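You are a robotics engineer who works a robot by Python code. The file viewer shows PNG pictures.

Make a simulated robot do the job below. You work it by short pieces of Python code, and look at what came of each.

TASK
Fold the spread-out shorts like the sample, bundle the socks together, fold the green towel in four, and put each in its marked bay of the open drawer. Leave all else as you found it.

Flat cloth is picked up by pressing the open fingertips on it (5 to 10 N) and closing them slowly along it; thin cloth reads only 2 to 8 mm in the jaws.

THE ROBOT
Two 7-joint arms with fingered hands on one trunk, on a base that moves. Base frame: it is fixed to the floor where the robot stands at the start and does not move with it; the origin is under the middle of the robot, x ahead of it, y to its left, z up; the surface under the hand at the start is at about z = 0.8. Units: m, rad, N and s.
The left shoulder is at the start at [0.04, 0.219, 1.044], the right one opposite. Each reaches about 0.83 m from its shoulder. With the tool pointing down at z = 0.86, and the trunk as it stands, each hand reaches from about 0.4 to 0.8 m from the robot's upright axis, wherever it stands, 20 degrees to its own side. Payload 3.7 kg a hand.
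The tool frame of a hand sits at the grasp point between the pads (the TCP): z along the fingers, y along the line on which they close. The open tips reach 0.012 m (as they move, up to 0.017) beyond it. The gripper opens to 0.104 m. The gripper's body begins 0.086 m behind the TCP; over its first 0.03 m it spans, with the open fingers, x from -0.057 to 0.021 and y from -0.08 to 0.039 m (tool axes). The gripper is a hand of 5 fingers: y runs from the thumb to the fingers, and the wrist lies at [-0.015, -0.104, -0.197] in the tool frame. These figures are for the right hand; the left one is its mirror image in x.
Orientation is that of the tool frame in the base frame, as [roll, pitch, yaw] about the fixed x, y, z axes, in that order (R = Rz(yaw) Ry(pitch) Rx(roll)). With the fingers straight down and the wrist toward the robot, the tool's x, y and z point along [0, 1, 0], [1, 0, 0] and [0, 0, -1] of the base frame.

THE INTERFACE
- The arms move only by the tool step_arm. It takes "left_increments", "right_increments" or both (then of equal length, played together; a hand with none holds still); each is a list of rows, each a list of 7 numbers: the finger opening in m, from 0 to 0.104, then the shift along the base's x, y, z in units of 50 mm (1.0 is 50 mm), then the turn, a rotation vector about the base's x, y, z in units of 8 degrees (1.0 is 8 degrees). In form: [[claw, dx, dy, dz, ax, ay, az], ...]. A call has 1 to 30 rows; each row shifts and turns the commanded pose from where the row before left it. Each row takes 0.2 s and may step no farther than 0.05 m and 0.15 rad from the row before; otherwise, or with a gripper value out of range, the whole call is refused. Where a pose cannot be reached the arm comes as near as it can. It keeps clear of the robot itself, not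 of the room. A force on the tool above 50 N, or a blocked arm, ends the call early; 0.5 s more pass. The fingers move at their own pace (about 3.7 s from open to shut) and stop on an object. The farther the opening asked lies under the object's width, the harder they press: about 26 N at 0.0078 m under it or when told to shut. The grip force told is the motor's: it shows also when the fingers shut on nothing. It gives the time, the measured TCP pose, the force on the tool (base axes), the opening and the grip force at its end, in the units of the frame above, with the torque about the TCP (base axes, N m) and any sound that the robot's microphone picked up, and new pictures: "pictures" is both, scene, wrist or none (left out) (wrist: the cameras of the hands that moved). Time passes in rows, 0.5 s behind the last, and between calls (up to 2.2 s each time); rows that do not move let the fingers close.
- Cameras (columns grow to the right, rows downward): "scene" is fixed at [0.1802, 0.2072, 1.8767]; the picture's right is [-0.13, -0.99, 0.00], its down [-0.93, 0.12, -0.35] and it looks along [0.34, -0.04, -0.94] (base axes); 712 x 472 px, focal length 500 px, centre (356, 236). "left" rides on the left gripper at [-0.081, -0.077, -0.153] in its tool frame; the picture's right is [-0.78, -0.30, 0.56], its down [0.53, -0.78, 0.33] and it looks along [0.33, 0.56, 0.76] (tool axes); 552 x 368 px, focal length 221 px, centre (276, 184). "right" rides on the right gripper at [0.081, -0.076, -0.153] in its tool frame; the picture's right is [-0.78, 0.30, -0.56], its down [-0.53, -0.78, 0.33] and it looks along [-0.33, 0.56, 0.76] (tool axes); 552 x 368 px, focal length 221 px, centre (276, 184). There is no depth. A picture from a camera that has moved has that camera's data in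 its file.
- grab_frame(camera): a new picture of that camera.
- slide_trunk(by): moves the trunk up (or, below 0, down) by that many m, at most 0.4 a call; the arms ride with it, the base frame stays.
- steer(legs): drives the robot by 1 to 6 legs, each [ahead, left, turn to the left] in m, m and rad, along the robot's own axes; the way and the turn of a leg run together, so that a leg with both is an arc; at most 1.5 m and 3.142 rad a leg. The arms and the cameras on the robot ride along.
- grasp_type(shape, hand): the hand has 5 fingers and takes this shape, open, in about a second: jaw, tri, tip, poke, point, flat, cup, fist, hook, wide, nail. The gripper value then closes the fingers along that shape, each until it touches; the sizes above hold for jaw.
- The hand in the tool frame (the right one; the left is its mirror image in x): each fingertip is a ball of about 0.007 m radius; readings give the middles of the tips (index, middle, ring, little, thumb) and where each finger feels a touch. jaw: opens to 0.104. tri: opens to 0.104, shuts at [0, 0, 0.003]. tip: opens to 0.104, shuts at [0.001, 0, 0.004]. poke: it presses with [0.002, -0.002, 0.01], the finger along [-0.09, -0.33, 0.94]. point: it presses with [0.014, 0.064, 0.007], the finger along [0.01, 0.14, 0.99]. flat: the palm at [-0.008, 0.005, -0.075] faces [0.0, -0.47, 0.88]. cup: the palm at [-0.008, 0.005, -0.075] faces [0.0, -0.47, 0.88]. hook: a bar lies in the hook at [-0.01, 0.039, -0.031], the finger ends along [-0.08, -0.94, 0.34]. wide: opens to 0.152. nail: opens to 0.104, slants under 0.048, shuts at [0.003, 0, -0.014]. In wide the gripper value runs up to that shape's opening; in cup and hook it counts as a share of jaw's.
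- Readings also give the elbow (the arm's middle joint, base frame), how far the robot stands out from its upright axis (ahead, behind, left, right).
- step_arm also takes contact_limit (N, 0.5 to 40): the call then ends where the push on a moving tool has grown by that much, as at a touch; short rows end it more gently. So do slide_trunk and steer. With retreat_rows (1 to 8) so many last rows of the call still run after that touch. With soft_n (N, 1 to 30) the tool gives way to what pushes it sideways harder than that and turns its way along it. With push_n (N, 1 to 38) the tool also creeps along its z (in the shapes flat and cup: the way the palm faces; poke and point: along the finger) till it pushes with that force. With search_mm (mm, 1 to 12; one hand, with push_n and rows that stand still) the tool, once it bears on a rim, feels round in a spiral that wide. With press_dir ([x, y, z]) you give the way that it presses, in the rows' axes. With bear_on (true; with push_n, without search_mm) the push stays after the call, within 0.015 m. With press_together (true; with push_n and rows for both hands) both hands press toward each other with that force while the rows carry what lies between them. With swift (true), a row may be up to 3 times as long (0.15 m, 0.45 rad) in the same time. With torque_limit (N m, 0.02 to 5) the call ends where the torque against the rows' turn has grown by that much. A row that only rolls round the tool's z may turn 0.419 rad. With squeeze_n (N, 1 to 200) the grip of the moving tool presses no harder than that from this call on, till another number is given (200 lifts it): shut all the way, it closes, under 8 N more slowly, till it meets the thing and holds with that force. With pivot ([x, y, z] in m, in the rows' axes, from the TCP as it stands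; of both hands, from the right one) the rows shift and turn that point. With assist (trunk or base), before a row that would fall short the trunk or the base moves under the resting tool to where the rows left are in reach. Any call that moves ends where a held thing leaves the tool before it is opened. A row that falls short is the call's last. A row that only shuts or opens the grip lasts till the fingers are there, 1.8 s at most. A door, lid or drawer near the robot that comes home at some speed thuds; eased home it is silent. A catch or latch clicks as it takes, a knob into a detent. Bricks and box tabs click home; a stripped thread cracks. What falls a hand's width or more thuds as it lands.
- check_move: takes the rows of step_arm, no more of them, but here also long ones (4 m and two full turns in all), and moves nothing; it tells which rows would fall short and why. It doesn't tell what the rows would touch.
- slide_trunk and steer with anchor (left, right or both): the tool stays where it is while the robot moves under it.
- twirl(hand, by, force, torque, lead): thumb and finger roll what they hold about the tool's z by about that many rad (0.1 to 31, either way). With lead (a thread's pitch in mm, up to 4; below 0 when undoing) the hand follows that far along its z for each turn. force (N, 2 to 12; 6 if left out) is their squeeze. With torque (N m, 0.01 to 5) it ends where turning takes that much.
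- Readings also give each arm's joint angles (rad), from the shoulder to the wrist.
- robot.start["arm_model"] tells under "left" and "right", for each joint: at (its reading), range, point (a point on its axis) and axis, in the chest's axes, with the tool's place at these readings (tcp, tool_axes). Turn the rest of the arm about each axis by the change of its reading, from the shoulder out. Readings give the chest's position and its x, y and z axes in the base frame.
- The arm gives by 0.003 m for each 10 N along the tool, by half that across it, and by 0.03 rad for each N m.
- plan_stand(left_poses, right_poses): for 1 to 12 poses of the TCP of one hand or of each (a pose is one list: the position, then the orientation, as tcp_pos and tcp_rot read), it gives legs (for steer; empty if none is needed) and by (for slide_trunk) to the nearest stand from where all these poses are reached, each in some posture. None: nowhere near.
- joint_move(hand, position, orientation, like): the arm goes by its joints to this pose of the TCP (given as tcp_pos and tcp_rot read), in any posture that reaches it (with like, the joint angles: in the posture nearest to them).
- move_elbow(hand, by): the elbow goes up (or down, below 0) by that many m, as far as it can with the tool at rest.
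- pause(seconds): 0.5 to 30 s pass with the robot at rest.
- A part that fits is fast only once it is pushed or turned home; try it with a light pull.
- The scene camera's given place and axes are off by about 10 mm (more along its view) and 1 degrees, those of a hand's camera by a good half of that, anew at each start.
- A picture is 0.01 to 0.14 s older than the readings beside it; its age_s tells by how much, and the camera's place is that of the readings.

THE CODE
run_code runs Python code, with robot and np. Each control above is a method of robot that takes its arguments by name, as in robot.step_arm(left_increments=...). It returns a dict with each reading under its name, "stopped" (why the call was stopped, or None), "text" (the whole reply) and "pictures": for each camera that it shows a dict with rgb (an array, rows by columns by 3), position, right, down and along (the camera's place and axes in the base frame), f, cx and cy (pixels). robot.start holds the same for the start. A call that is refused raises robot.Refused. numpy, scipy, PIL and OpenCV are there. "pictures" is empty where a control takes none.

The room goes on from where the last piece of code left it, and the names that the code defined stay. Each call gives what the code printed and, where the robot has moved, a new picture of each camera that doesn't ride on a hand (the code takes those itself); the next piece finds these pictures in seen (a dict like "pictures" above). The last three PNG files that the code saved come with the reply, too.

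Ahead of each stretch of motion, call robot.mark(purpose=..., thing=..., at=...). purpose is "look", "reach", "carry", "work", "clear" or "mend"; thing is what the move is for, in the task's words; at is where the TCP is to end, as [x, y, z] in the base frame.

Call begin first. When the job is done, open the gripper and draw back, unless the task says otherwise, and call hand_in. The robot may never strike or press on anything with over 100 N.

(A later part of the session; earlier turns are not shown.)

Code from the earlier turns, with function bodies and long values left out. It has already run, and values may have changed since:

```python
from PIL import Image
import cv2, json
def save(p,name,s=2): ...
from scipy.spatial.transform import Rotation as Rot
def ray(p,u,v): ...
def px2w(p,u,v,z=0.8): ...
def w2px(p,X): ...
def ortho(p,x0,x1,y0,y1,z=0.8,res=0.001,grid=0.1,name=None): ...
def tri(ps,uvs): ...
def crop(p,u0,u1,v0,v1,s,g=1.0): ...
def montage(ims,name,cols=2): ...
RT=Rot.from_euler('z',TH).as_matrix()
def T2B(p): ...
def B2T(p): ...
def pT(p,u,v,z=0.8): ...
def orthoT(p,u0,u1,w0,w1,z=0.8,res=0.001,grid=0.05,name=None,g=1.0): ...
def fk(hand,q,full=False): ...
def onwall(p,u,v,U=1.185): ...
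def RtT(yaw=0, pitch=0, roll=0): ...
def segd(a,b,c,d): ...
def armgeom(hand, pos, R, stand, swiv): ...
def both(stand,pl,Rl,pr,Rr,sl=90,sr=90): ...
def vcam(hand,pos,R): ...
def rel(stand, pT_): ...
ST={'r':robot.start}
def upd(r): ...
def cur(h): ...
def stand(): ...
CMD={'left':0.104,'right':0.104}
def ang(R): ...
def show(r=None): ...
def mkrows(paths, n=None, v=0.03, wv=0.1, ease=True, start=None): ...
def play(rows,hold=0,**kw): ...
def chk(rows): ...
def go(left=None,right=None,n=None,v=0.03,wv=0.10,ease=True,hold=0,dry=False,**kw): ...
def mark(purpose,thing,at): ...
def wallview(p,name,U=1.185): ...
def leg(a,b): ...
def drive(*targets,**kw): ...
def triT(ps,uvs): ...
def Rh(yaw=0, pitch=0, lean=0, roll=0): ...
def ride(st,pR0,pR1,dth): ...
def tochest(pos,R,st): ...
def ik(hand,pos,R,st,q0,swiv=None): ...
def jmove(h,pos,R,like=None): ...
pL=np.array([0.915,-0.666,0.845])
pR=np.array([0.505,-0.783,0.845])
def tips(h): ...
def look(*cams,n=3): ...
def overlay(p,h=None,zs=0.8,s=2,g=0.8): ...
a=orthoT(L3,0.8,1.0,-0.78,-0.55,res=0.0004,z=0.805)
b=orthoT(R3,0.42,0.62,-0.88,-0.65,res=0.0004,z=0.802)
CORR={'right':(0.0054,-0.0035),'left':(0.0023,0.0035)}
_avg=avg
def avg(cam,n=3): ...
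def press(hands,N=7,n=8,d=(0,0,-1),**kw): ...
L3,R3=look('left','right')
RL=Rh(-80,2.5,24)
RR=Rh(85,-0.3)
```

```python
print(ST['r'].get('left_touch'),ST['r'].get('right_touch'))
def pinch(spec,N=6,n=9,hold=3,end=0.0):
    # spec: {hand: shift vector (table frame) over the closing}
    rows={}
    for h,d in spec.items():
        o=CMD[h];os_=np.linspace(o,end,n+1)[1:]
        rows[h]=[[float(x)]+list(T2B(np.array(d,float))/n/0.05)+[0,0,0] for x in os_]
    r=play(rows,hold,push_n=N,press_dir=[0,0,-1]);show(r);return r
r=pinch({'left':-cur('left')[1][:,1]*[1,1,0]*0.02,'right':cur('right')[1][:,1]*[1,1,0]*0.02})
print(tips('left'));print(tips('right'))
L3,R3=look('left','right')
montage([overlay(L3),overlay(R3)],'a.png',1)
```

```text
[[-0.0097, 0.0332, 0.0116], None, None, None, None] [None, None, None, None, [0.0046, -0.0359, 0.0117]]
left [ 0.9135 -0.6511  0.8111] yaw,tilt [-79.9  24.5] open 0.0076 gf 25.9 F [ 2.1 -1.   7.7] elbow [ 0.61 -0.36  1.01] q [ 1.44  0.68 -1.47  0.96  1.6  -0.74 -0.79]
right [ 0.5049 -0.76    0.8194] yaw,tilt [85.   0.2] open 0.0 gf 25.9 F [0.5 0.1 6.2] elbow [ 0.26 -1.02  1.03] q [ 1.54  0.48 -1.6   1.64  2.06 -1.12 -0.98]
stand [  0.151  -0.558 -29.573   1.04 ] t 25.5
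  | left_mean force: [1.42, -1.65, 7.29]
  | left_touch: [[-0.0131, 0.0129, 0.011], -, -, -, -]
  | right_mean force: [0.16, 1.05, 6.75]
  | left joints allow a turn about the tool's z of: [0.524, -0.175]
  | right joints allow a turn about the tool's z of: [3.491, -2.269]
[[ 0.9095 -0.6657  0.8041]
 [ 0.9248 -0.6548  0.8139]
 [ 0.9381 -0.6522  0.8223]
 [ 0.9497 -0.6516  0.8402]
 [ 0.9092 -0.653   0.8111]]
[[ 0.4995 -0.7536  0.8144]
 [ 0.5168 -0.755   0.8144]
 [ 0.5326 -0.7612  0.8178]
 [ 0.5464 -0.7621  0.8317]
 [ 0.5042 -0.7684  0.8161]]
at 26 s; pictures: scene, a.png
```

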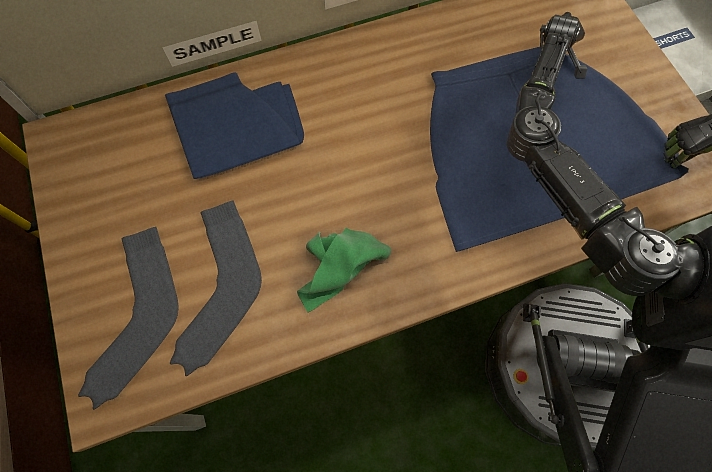

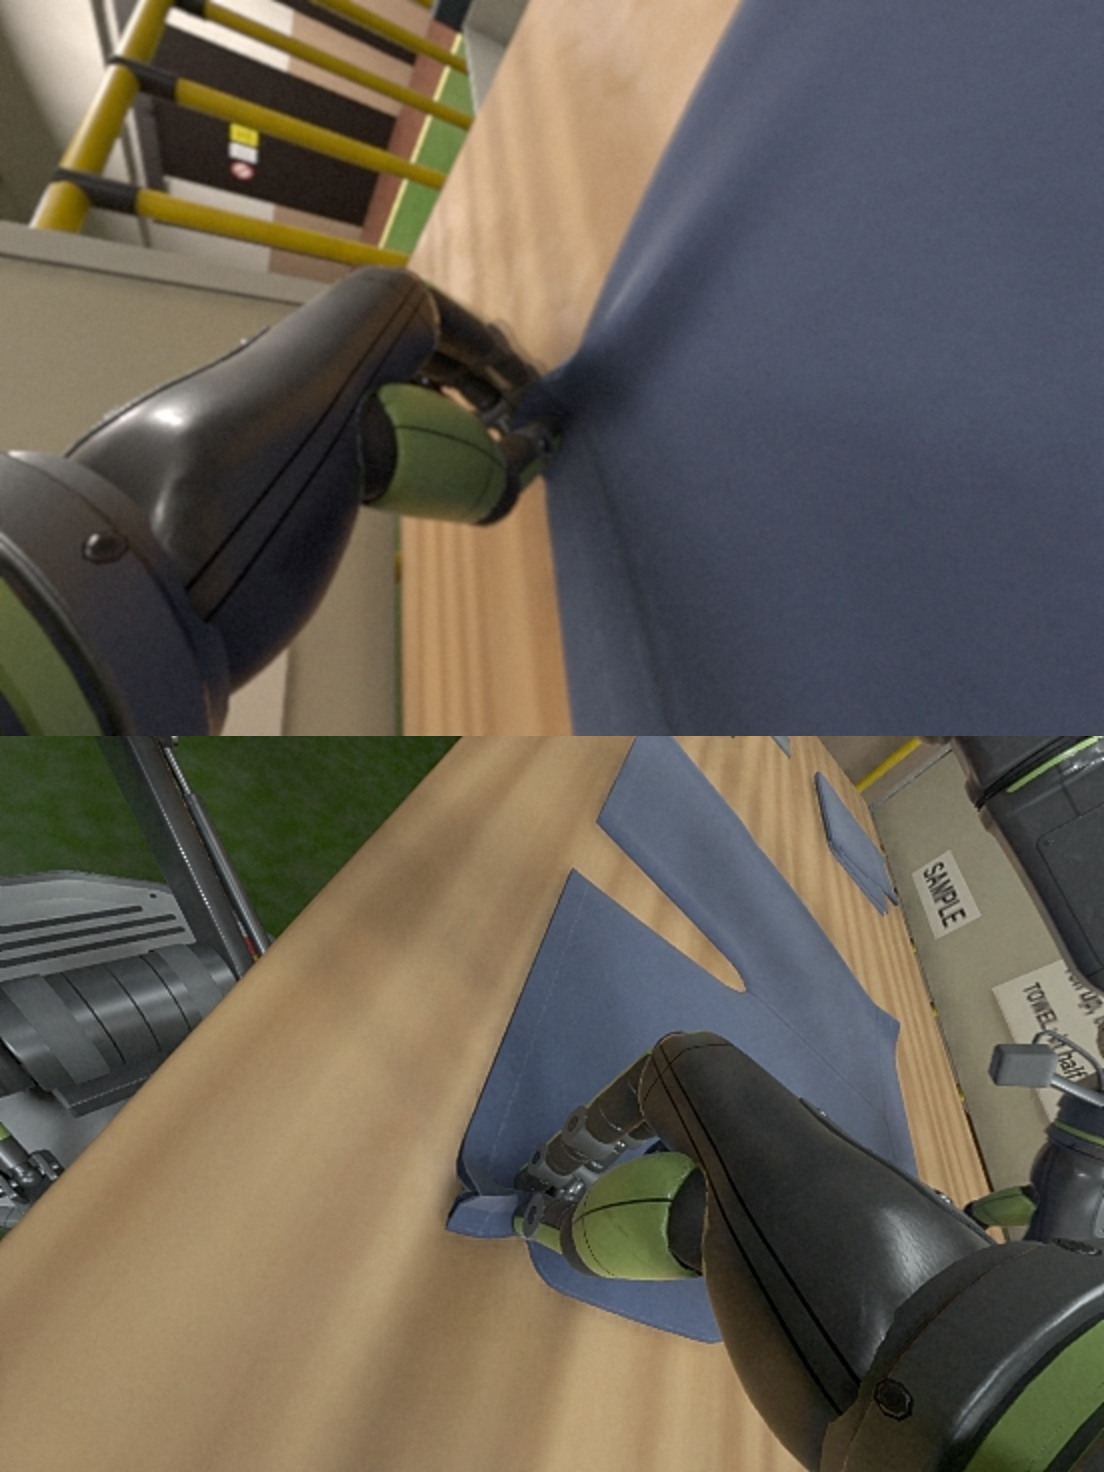

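```python
mark('work','shorts',(0.505,-0.68,0.945))
r=go(left=[((0.912,-0.642,0.84),RL),((0.905,-0.612,0.88),RL)],right=[((0.505,-0.745,0.865),RR),((0.503,-0.68,0.945),RR)],v=0.018)
L3,R3,S3=look('left','right','scene')
montage([overlay(L3),overlay(R3)],'a.png',1)
orthoT(S3,0.35,1.05,-0.95,-0.05,name='o.png',res=0.0008,g=0.7);
```

```text
left [ 0.9046 -0.6101  0.8735] yaw,tilt [-80.   23.6] open 0.0028 gf 11.5 F [-0.3 -0.2 -0.5] elbow [ 0.6  -0.31  1.04] q [ 1.53  0.82 -1.44  1.11  1.6  -0.88 -0.75]
right [ 0.5026 -0.6802  0.9418] yaw,tilt [85.2  0.5] open 0.0 gf 25.7 F [ 0.2  0.1 -0.3] elbow [ 0.3  -0.99  1.1 ] q [ 1.76  0.31 -1.5   1.66  2.17 -1.18 -0.7 ]
stand [  0.151  -0.558 -29.573   1.043] t 28.9
  | left joints allow a turn about the tool's z of: [0.698, -2.793]
  | right joints allow a turn about the tool's z of: [2.793, -2.269]
at 29 s; pictures: scene, a.png, o.png
```

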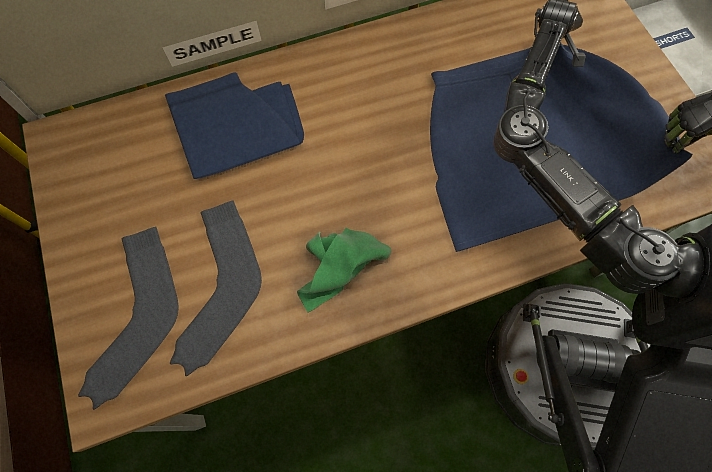

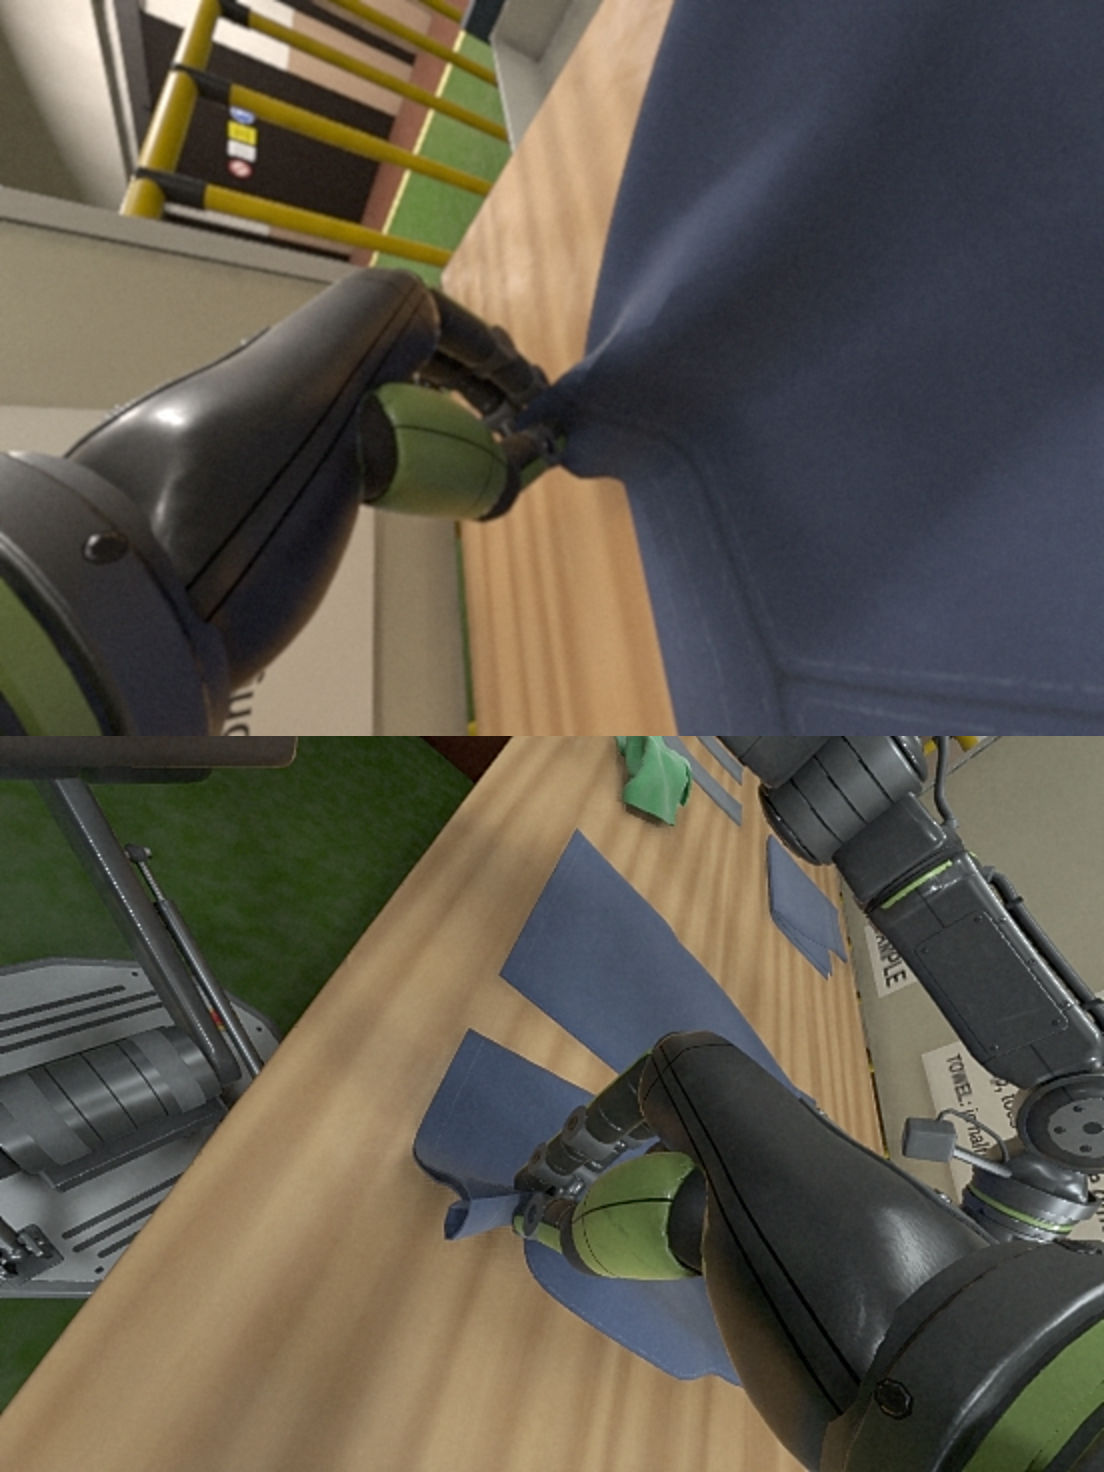

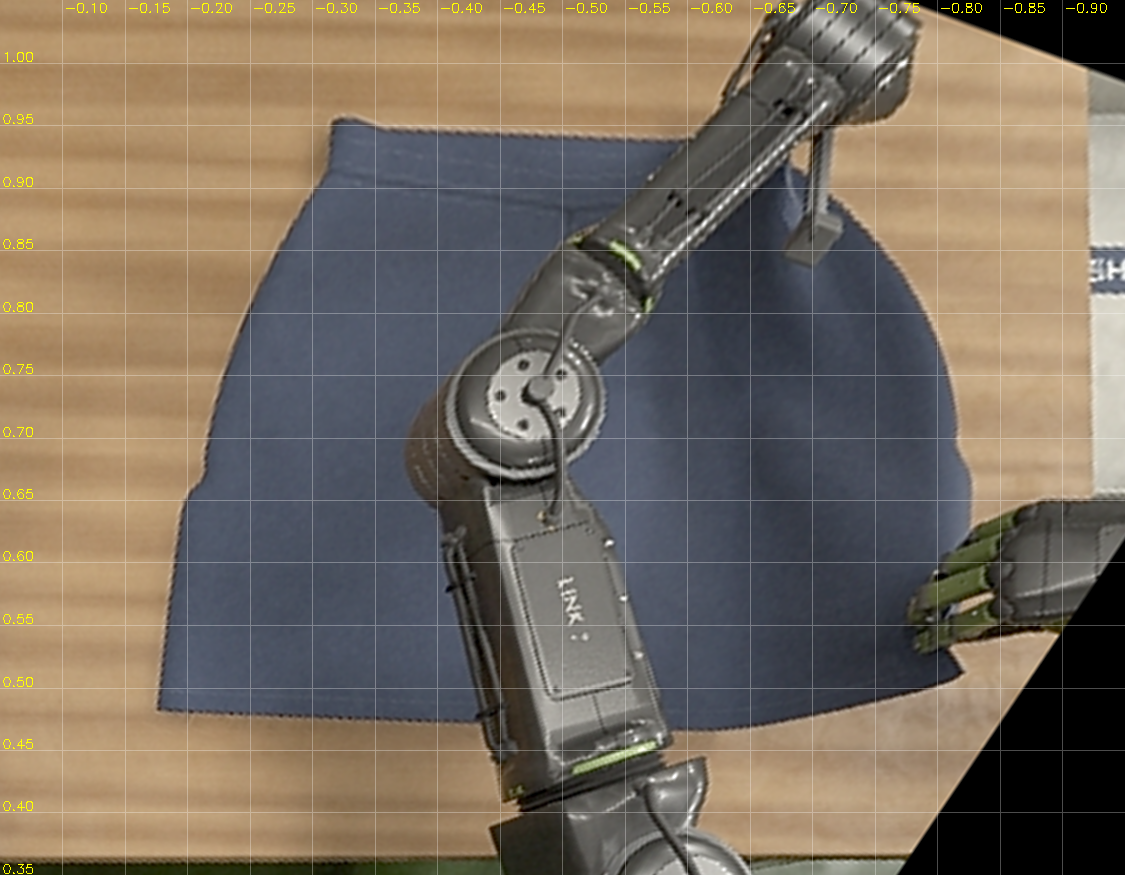

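```python
def drawbox(p,s,boxes,g=0.5,cr=None):
    im=np.ascontiguousarray(np.array(crop(p,0,p['rgb'].shape[1],0,p['rgb'].shape[0],s,g)))
    st=stand();Rz=Rot.from_euler('z',st[2],degrees=True).as_matrix()
    for (x0,x1,y0,y1,z,col) in boxes:
        P=np.array([[x0,y0,z],[x1,y0,z],[x1,y1,z],[x0,y1,z]])@Rz.T+[st[0],st[1],0]
        uv=w2px(p,P@RT.T)*s;cv2.polylines(im,[uv.astype(np.int32)],True,col,1)
    return Image.fromarray(im)
bx=[(-0.1,0.1,-0.11,0.11,0.72,(255,0,0)),(-0.1,0.1,-0.11,0.11,0.8,(255,255,0)),(-0.1,0.1,-0.11,0.11,0.9,(0,255,255))]
drawbox(S3,4,bx).crop((2200,800,2848,1700)).save('a.png')
drawbox(R3,3,bx).save('b.png')
s2,f,Rz=ride(stand(),cur('right')[0],(0.51,-0.385),-11);print(s2,f(cur('left')[0]))
```

```text
(np.float64(0.18805324251055078), np.float64(-0.19825317849550994), np.float64(-40.57307183830696), 1.0432) [ 0.91799522 -0.39287071  0.8735    ]
at 29 s; pictures: a.png, b.png
```

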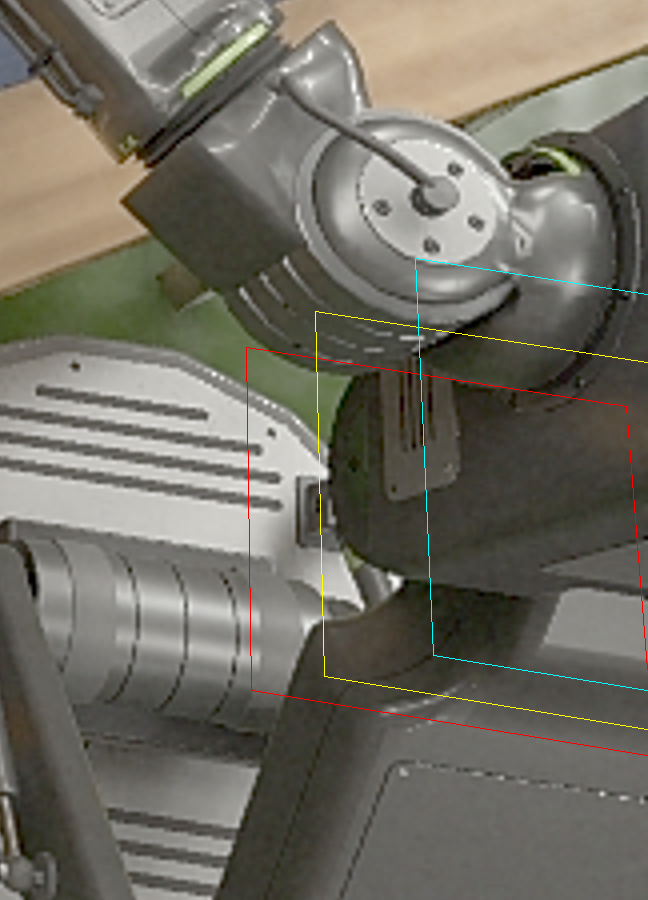

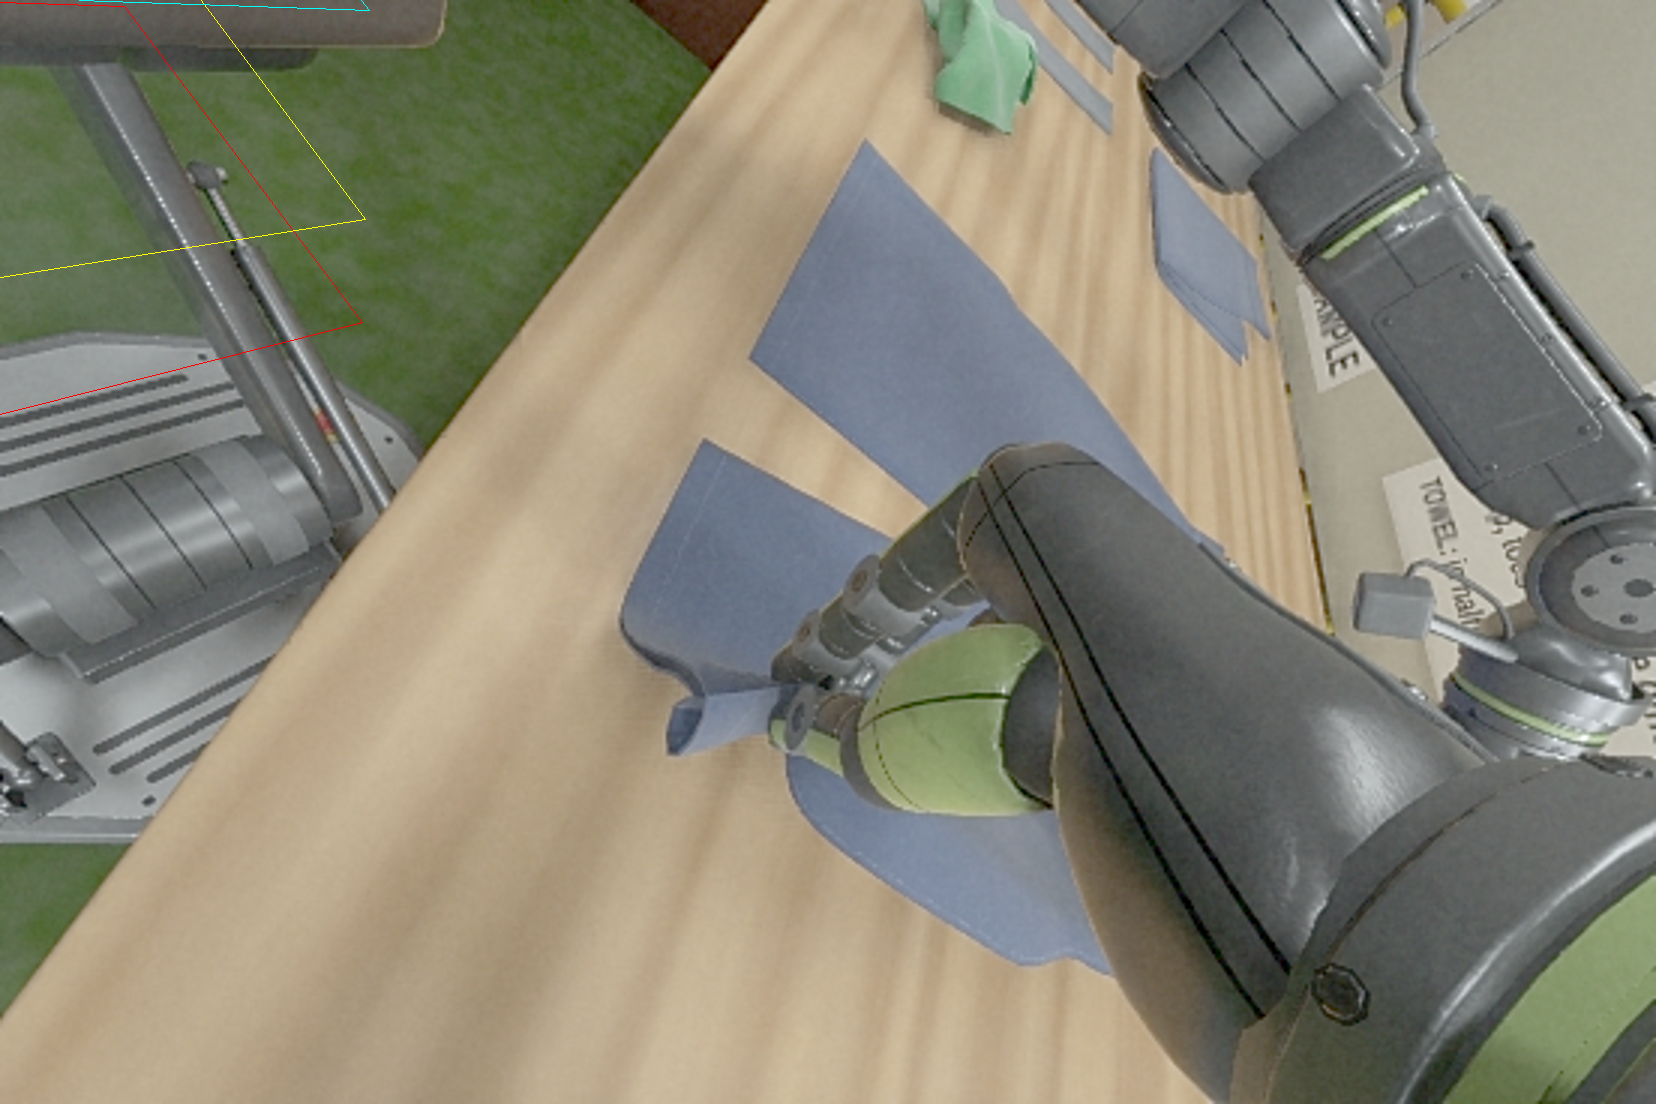

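```python
mark('work','shorts',(0.51,-0.385,0.942))
r=drive(s2[:3])
L3,R3,S3=look('left','right','scene')
montage([overlay(L3),overlay(R3)],'a.png',1)
orthoT(S3,0.35,1.05,-0.95,-0.05,name='o.png',res=0.0008,g=0.7);
```

```text
legs [[-0.177  0.316 -0.192]]
left [ 0.9227 -0.3868  0.8738] yaw,tilt [-90.9  23.6] open 0.0028 gf 11.9 F [-0.4 -0.2 -0.2] elbow [ 0.68 -0.04  1.04] q [ 1.53  0.82 -1.43  1.11  1.6  -0.88 -0.76]
right [ 0.5147 -0.3802  0.9417] yaw,tilt [74.4  0.6] open 0.0 gf 26.0 F [ 0.2 -0.  -0.1] elbow [ 0.26 -0.64  1.1 ] q [ 1.76  0.31 -1.5   1.66  2.16 -1.18 -0.7 ]
stand [  0.19   -0.196 -40.574   1.043] t 31.9
at 32 s; pictures: scene, a.png, o.png
```

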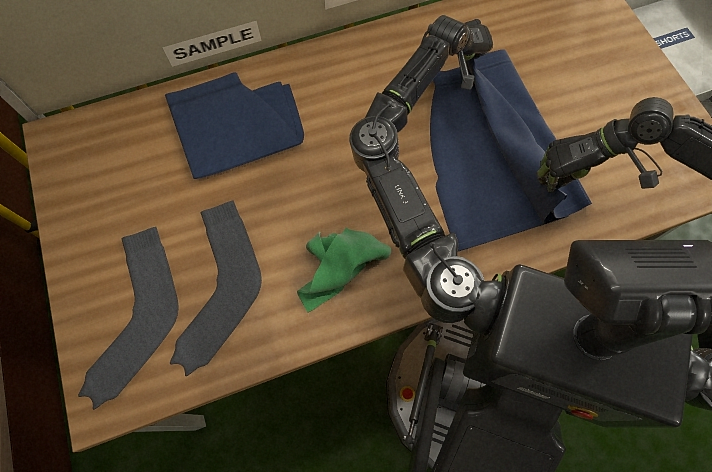

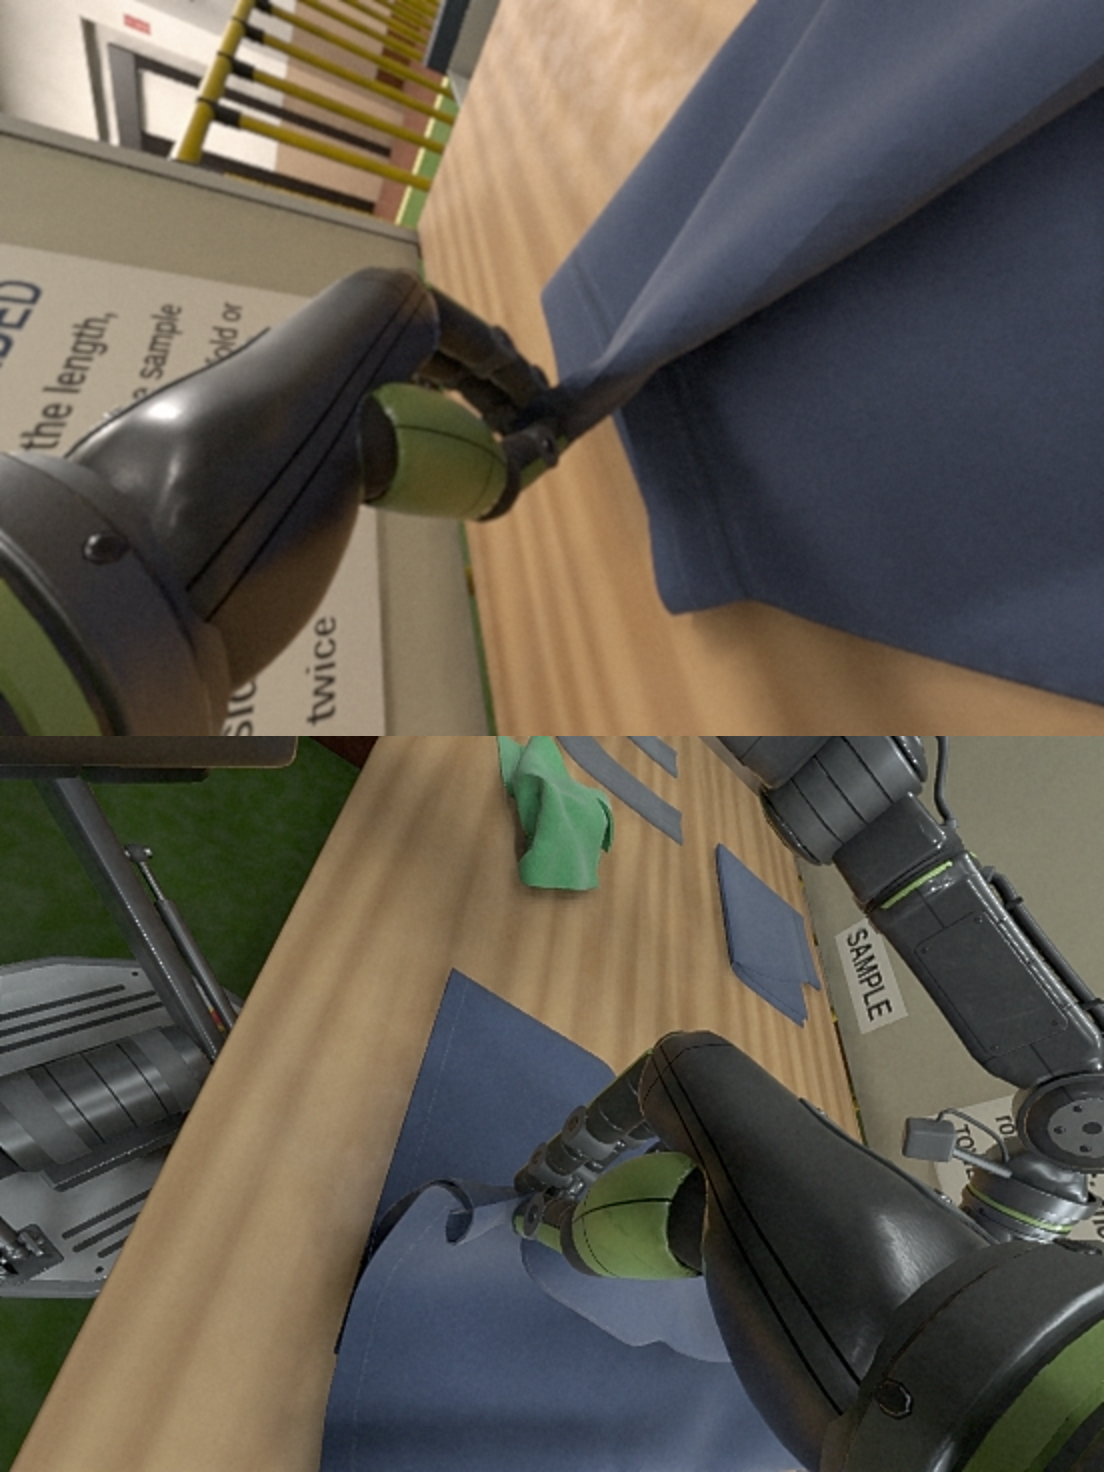

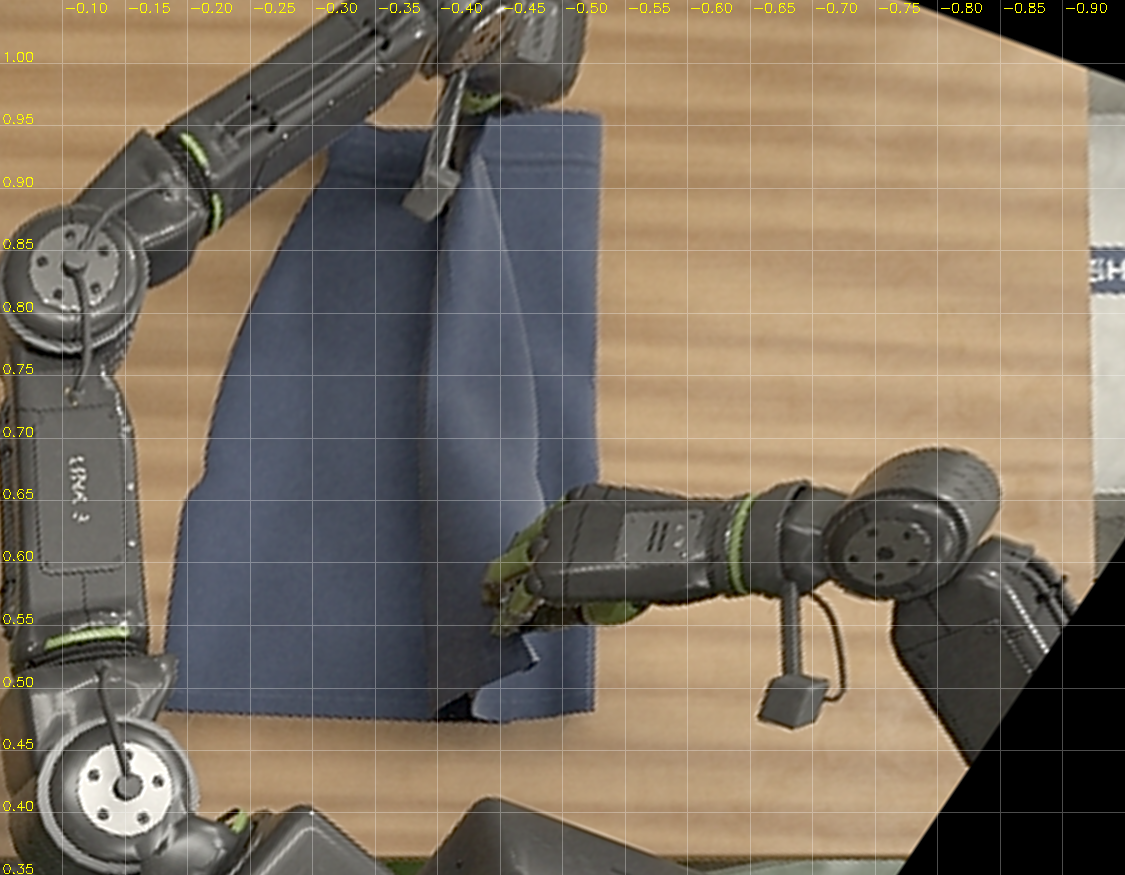

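```python
RLe=Rh(-98,2,24,-25);RRe=Rh(85,0,0,-45)
L_=[((0.922,-0.372,0.852),Rh(-95,2,24,-15)),((0.922,-0.358,0.826),RLe)]
R_=[((0.52,-0.29,0.895),Rh(80,0,0,-25)),((0.523,-0.228,0.836),RRe)]
print(both(stand(),L_[-1][0],RLe,R_[-1][0],RRe))
rows=go(left=L_,right=R_,v=0.016,dry=True)
```

```text
[ 0.532 32.141  0.296  0.504 96.484  0.056  0.046]
14 rows: right hand would fall short: row 12, 13, 14 (row 12: joint 2 at its end (1 is at the shoulder); short by 0.008 m and 0.035 rad; no clear posture reaches the last pose from here; it does with the base 0.071 m ahead and 0.071 to the left; it does with the tool turned by [0.262, 0.035, 0.017] rad about the base axes; with assist the robot looks for a place from which the rows are in reach)
left fingertips at the last pose, as now bent (base frame): [[0.977, -0.16, 0.826], [0.989, -0.145, 0.831], [1.002, -0.139, 0.839], [1.01, -0.132, 0.856], [0.975, -0.145, 0.825]]
right fingertips at the last pose, as now bent (base frame): [[0.555, -0.107, 0.829], [0.571, -0.103, 0.829], [0.588, -0.102, 0.837], [0.599, -0.089, 0.846], [0.562, -0.114, 0.839]]
at 32 s; pictures: scene
```

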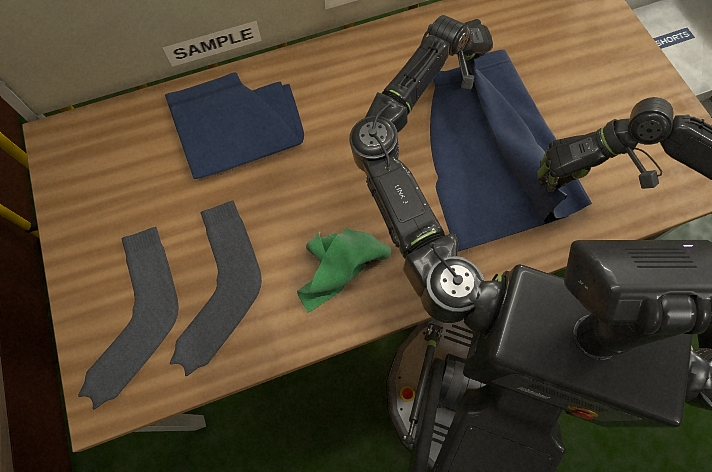

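```python
RRe=Rh(85,0,0,-28)
R_=[((0.52,-0.29,0.895),Rh(80,0,0,-15)),((0.523,-0.230,0.836),RRe)]
rows=mkrows({'left':L_,'right':R_},v=0.016);t=chk(rows);print(t)
if 'every row' in t:
    mark('work','shorts',R_[-1][0]);show(play(rows))
    L3,R3,S3=look('left','right','scene')
    montage([overlay(L3),overlay(R3)],'a.png',1)
    orthoT(S3,0.35,1.05,-0.75,0.05,name='o.png',res=0.0008,g=0.7);
```

```text
every row is in reach
left fingertips at the last pose, as now bent (base frame): [[0.977, -0.16, 0.826], [0.989, -0.145, 0.831], [1.002, -0.14, 0.839], [1.01, -0.133, 0.856], [0.975, -0.145, 0.825]]
right fingertips at the last pose, as now bent (base frame): [[0.555, -0.107, 0.829], [0.571, -0.103, 0.829], [0.588, -0.104, 0.836], [0.601, -0.095, 0.848], [0.563, -0.117, 0.836]]
left [ 0.9219 -0.3579  0.826 ] yaw,tilt [-98.8  37.9] open 0.0028 gf 11.7 F [ 0.2 -0.  -0.1] elbow [0.66 0.03 0.96] q [ 1.04  0.99 -1.03  1.19  2.18 -0.57 -1.46]
right [ 0.5231 -0.2305  0.8365] yaw,tilt [84.2 27.6] open 0.0 gf 25.9 F [ 0.3 -1.2  0.2] elbow [ 0.38 -0.49  1.08] q [ 1.7  -0.32 -1.61  1.5   1.72 -1.33 -0.39]
stand [  0.19   -0.196 -40.688   1.043] t 35.3
  | left joints allow a turn about the tool's z of: [1.92, -0.349]
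  | right joints allow a turn about the tool's z of: [1.222, -0.175]
at 35 s; pictures: scene, a.png, o.png
```

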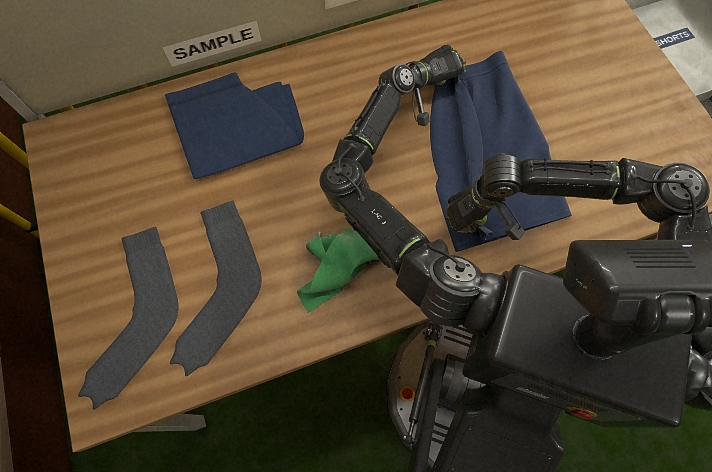

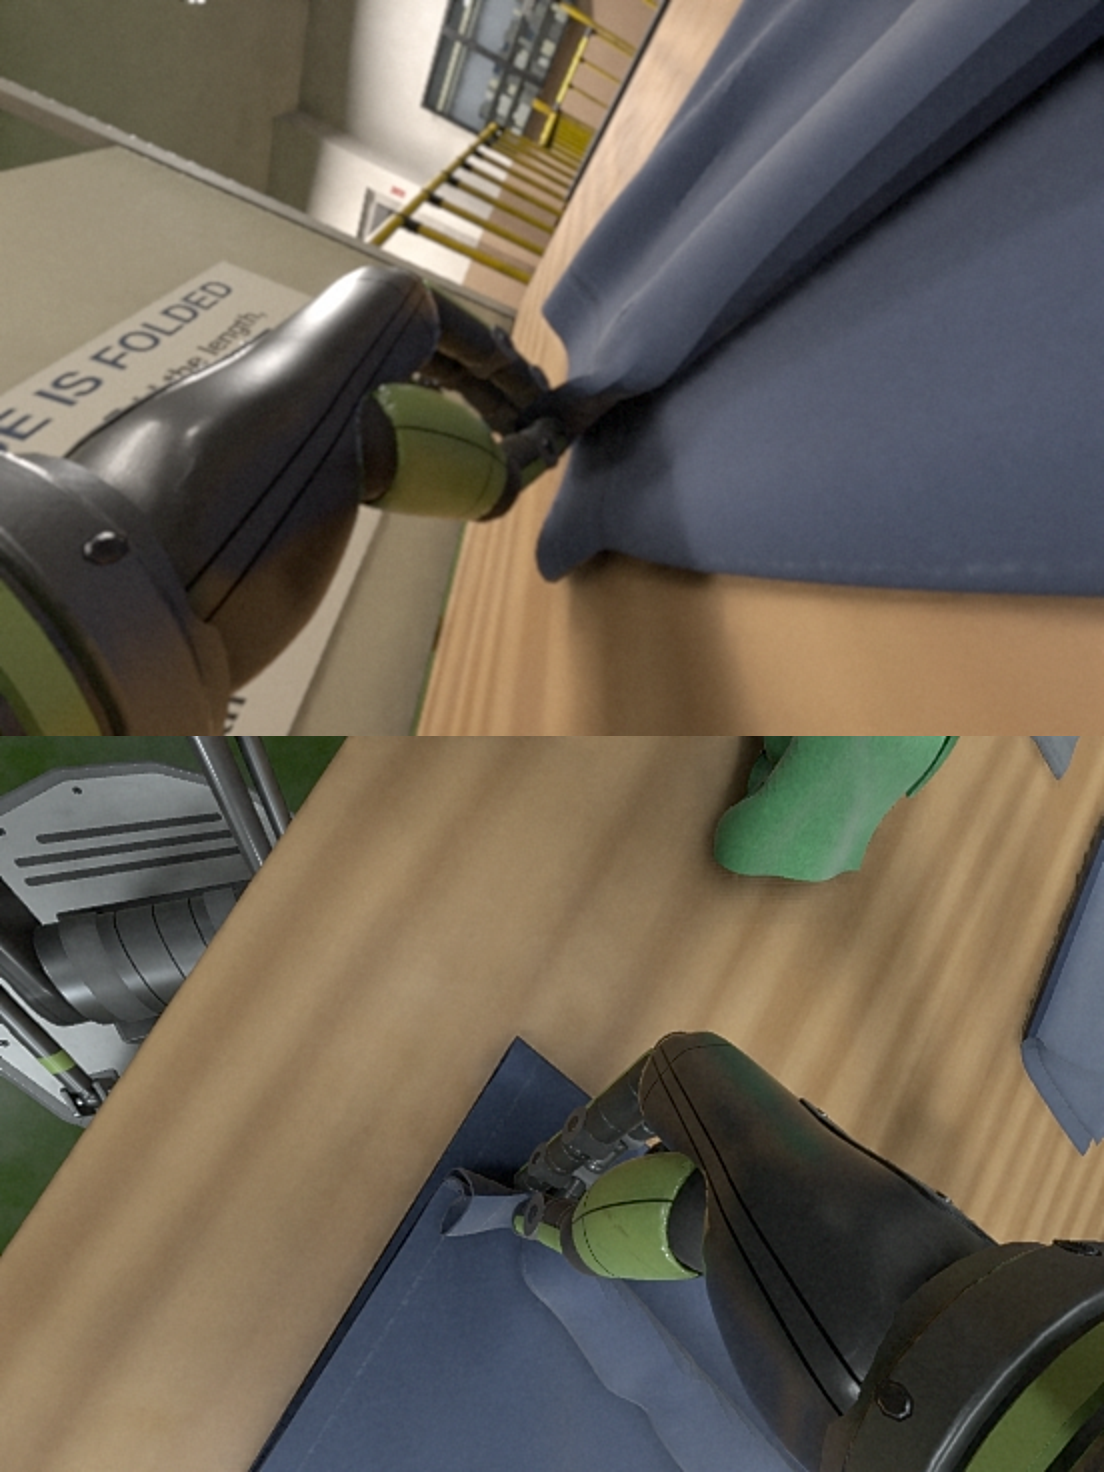

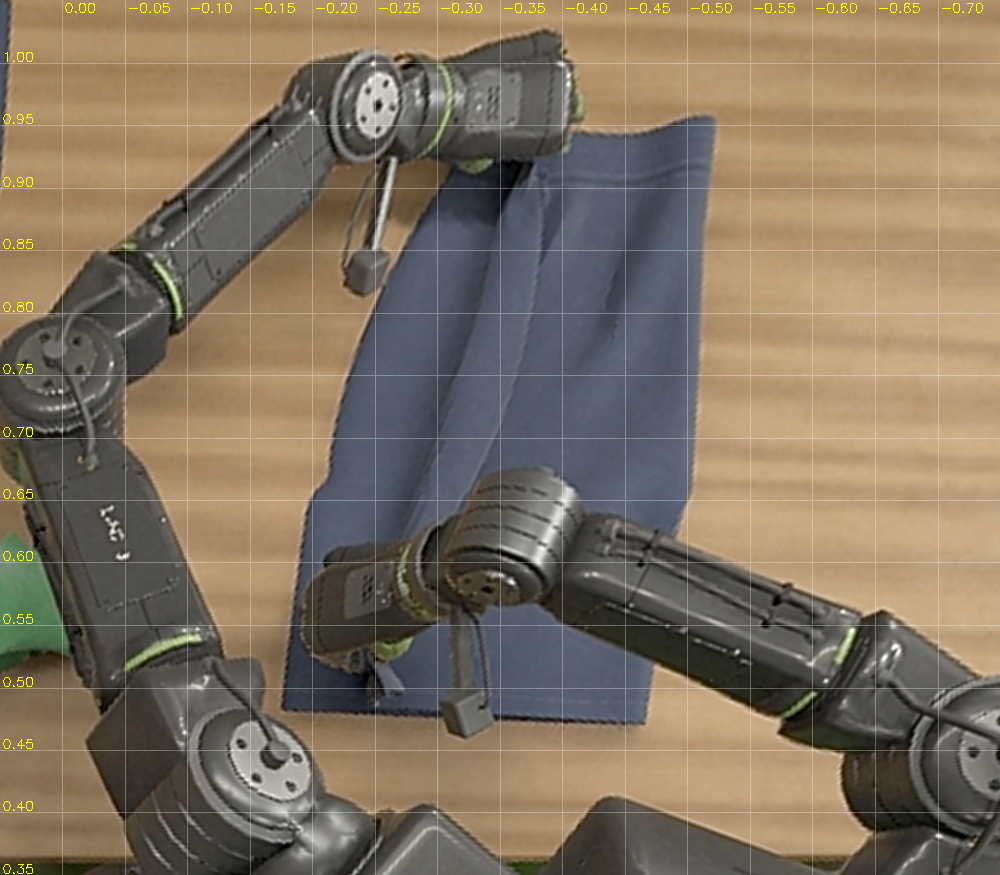

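```python
mark('work','shorts',(0.521,-0.226,0.832))
r=go(left=[((0.924,-0.343,0.822),)],right=[((0.521,-0.226,0.832),)],n=3)
def release(spec,to=0.035,n=6,hold=1):
    rows={}
    for h,d in spec.items():
        os_=np.linspace(max(CMD[h],0.006),to,n+1)[1:]
        rows[h]=[[float(x)]+list(T2B(np.array(d,float))/n/0.05)+[0,0,0] for x in os_]
    r=play(rows,hold);show(r);return r
mark('clear','shorts',(0.521,-0.21,0.838))
r=release({'left':(0,0.015,0.006),'right':(0,0.012,0.006)})
L3,R3,S3=look('left','right','scene')
montage([overlay(L3),overlay(R3)],'a.png',1)
orthoT(S3,0.35,1.05,-0.75,0.05,name='o.png',res=0.0008,g=0.7);
```

```text
left [ 0.9237 -0.3436  0.8222] yaw,tilt [-98.7  37.9] open 0.0028 gf 11.7 F [-0.1 -0.3  0. ] elbow [0.65 0.04 0.95] q [ 1.    1.02 -1.    1.2   2.2  -0.59 -1.5 ]
right [ 0.5207 -0.2263  0.8314] yaw,tilt [84.3 28. ] open 0.0 gf 26.1 F [ 0.3 -0.6  0.2] elbow [ 0.38 -0.48  1.08] q [ 1.7  -0.34 -1.62  1.5   1.71 -1.32 -0.38]
stand [  0.19   -0.196 -40.688   1.043] t 36.4
  | left joints allow a turn about the tool's z of: [1.92, -0.349]
  | right joints allow a turn about the tool's z of: [0.873, -0.175]
left [ 0.9234 -0.3285  0.8278] yaw,tilt [-98.7  37.9] open 0.0346 gf 0.1 F [ 0.2  0.1 -0.2] elbow [0.65 0.05 0.96] q [ 0.99  1.05 -0.97  1.22  2.22 -0.61 -1.5 ]
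right [ 0.5209 -0.2145  0.8375] yaw,tilt [84.3 28.1] open 0.0352 gf 0.0 F [-0.4 -0.   0. ] elbow [ 0.38 -0.47  1.08] q [ 1.7  -0.37 -1.61  1.48  1.72 -1.34 -0.36]
stand [  0.19   -0.196 -40.688   1.043] t 37.9
  | left joints allow a turn about the tool's z of: [1.92, -0.349]
  | right joints allow a turn about the tool's z of: [1.047, -0.175]
at 38 s; pictures: scene, a.png, o.png
```

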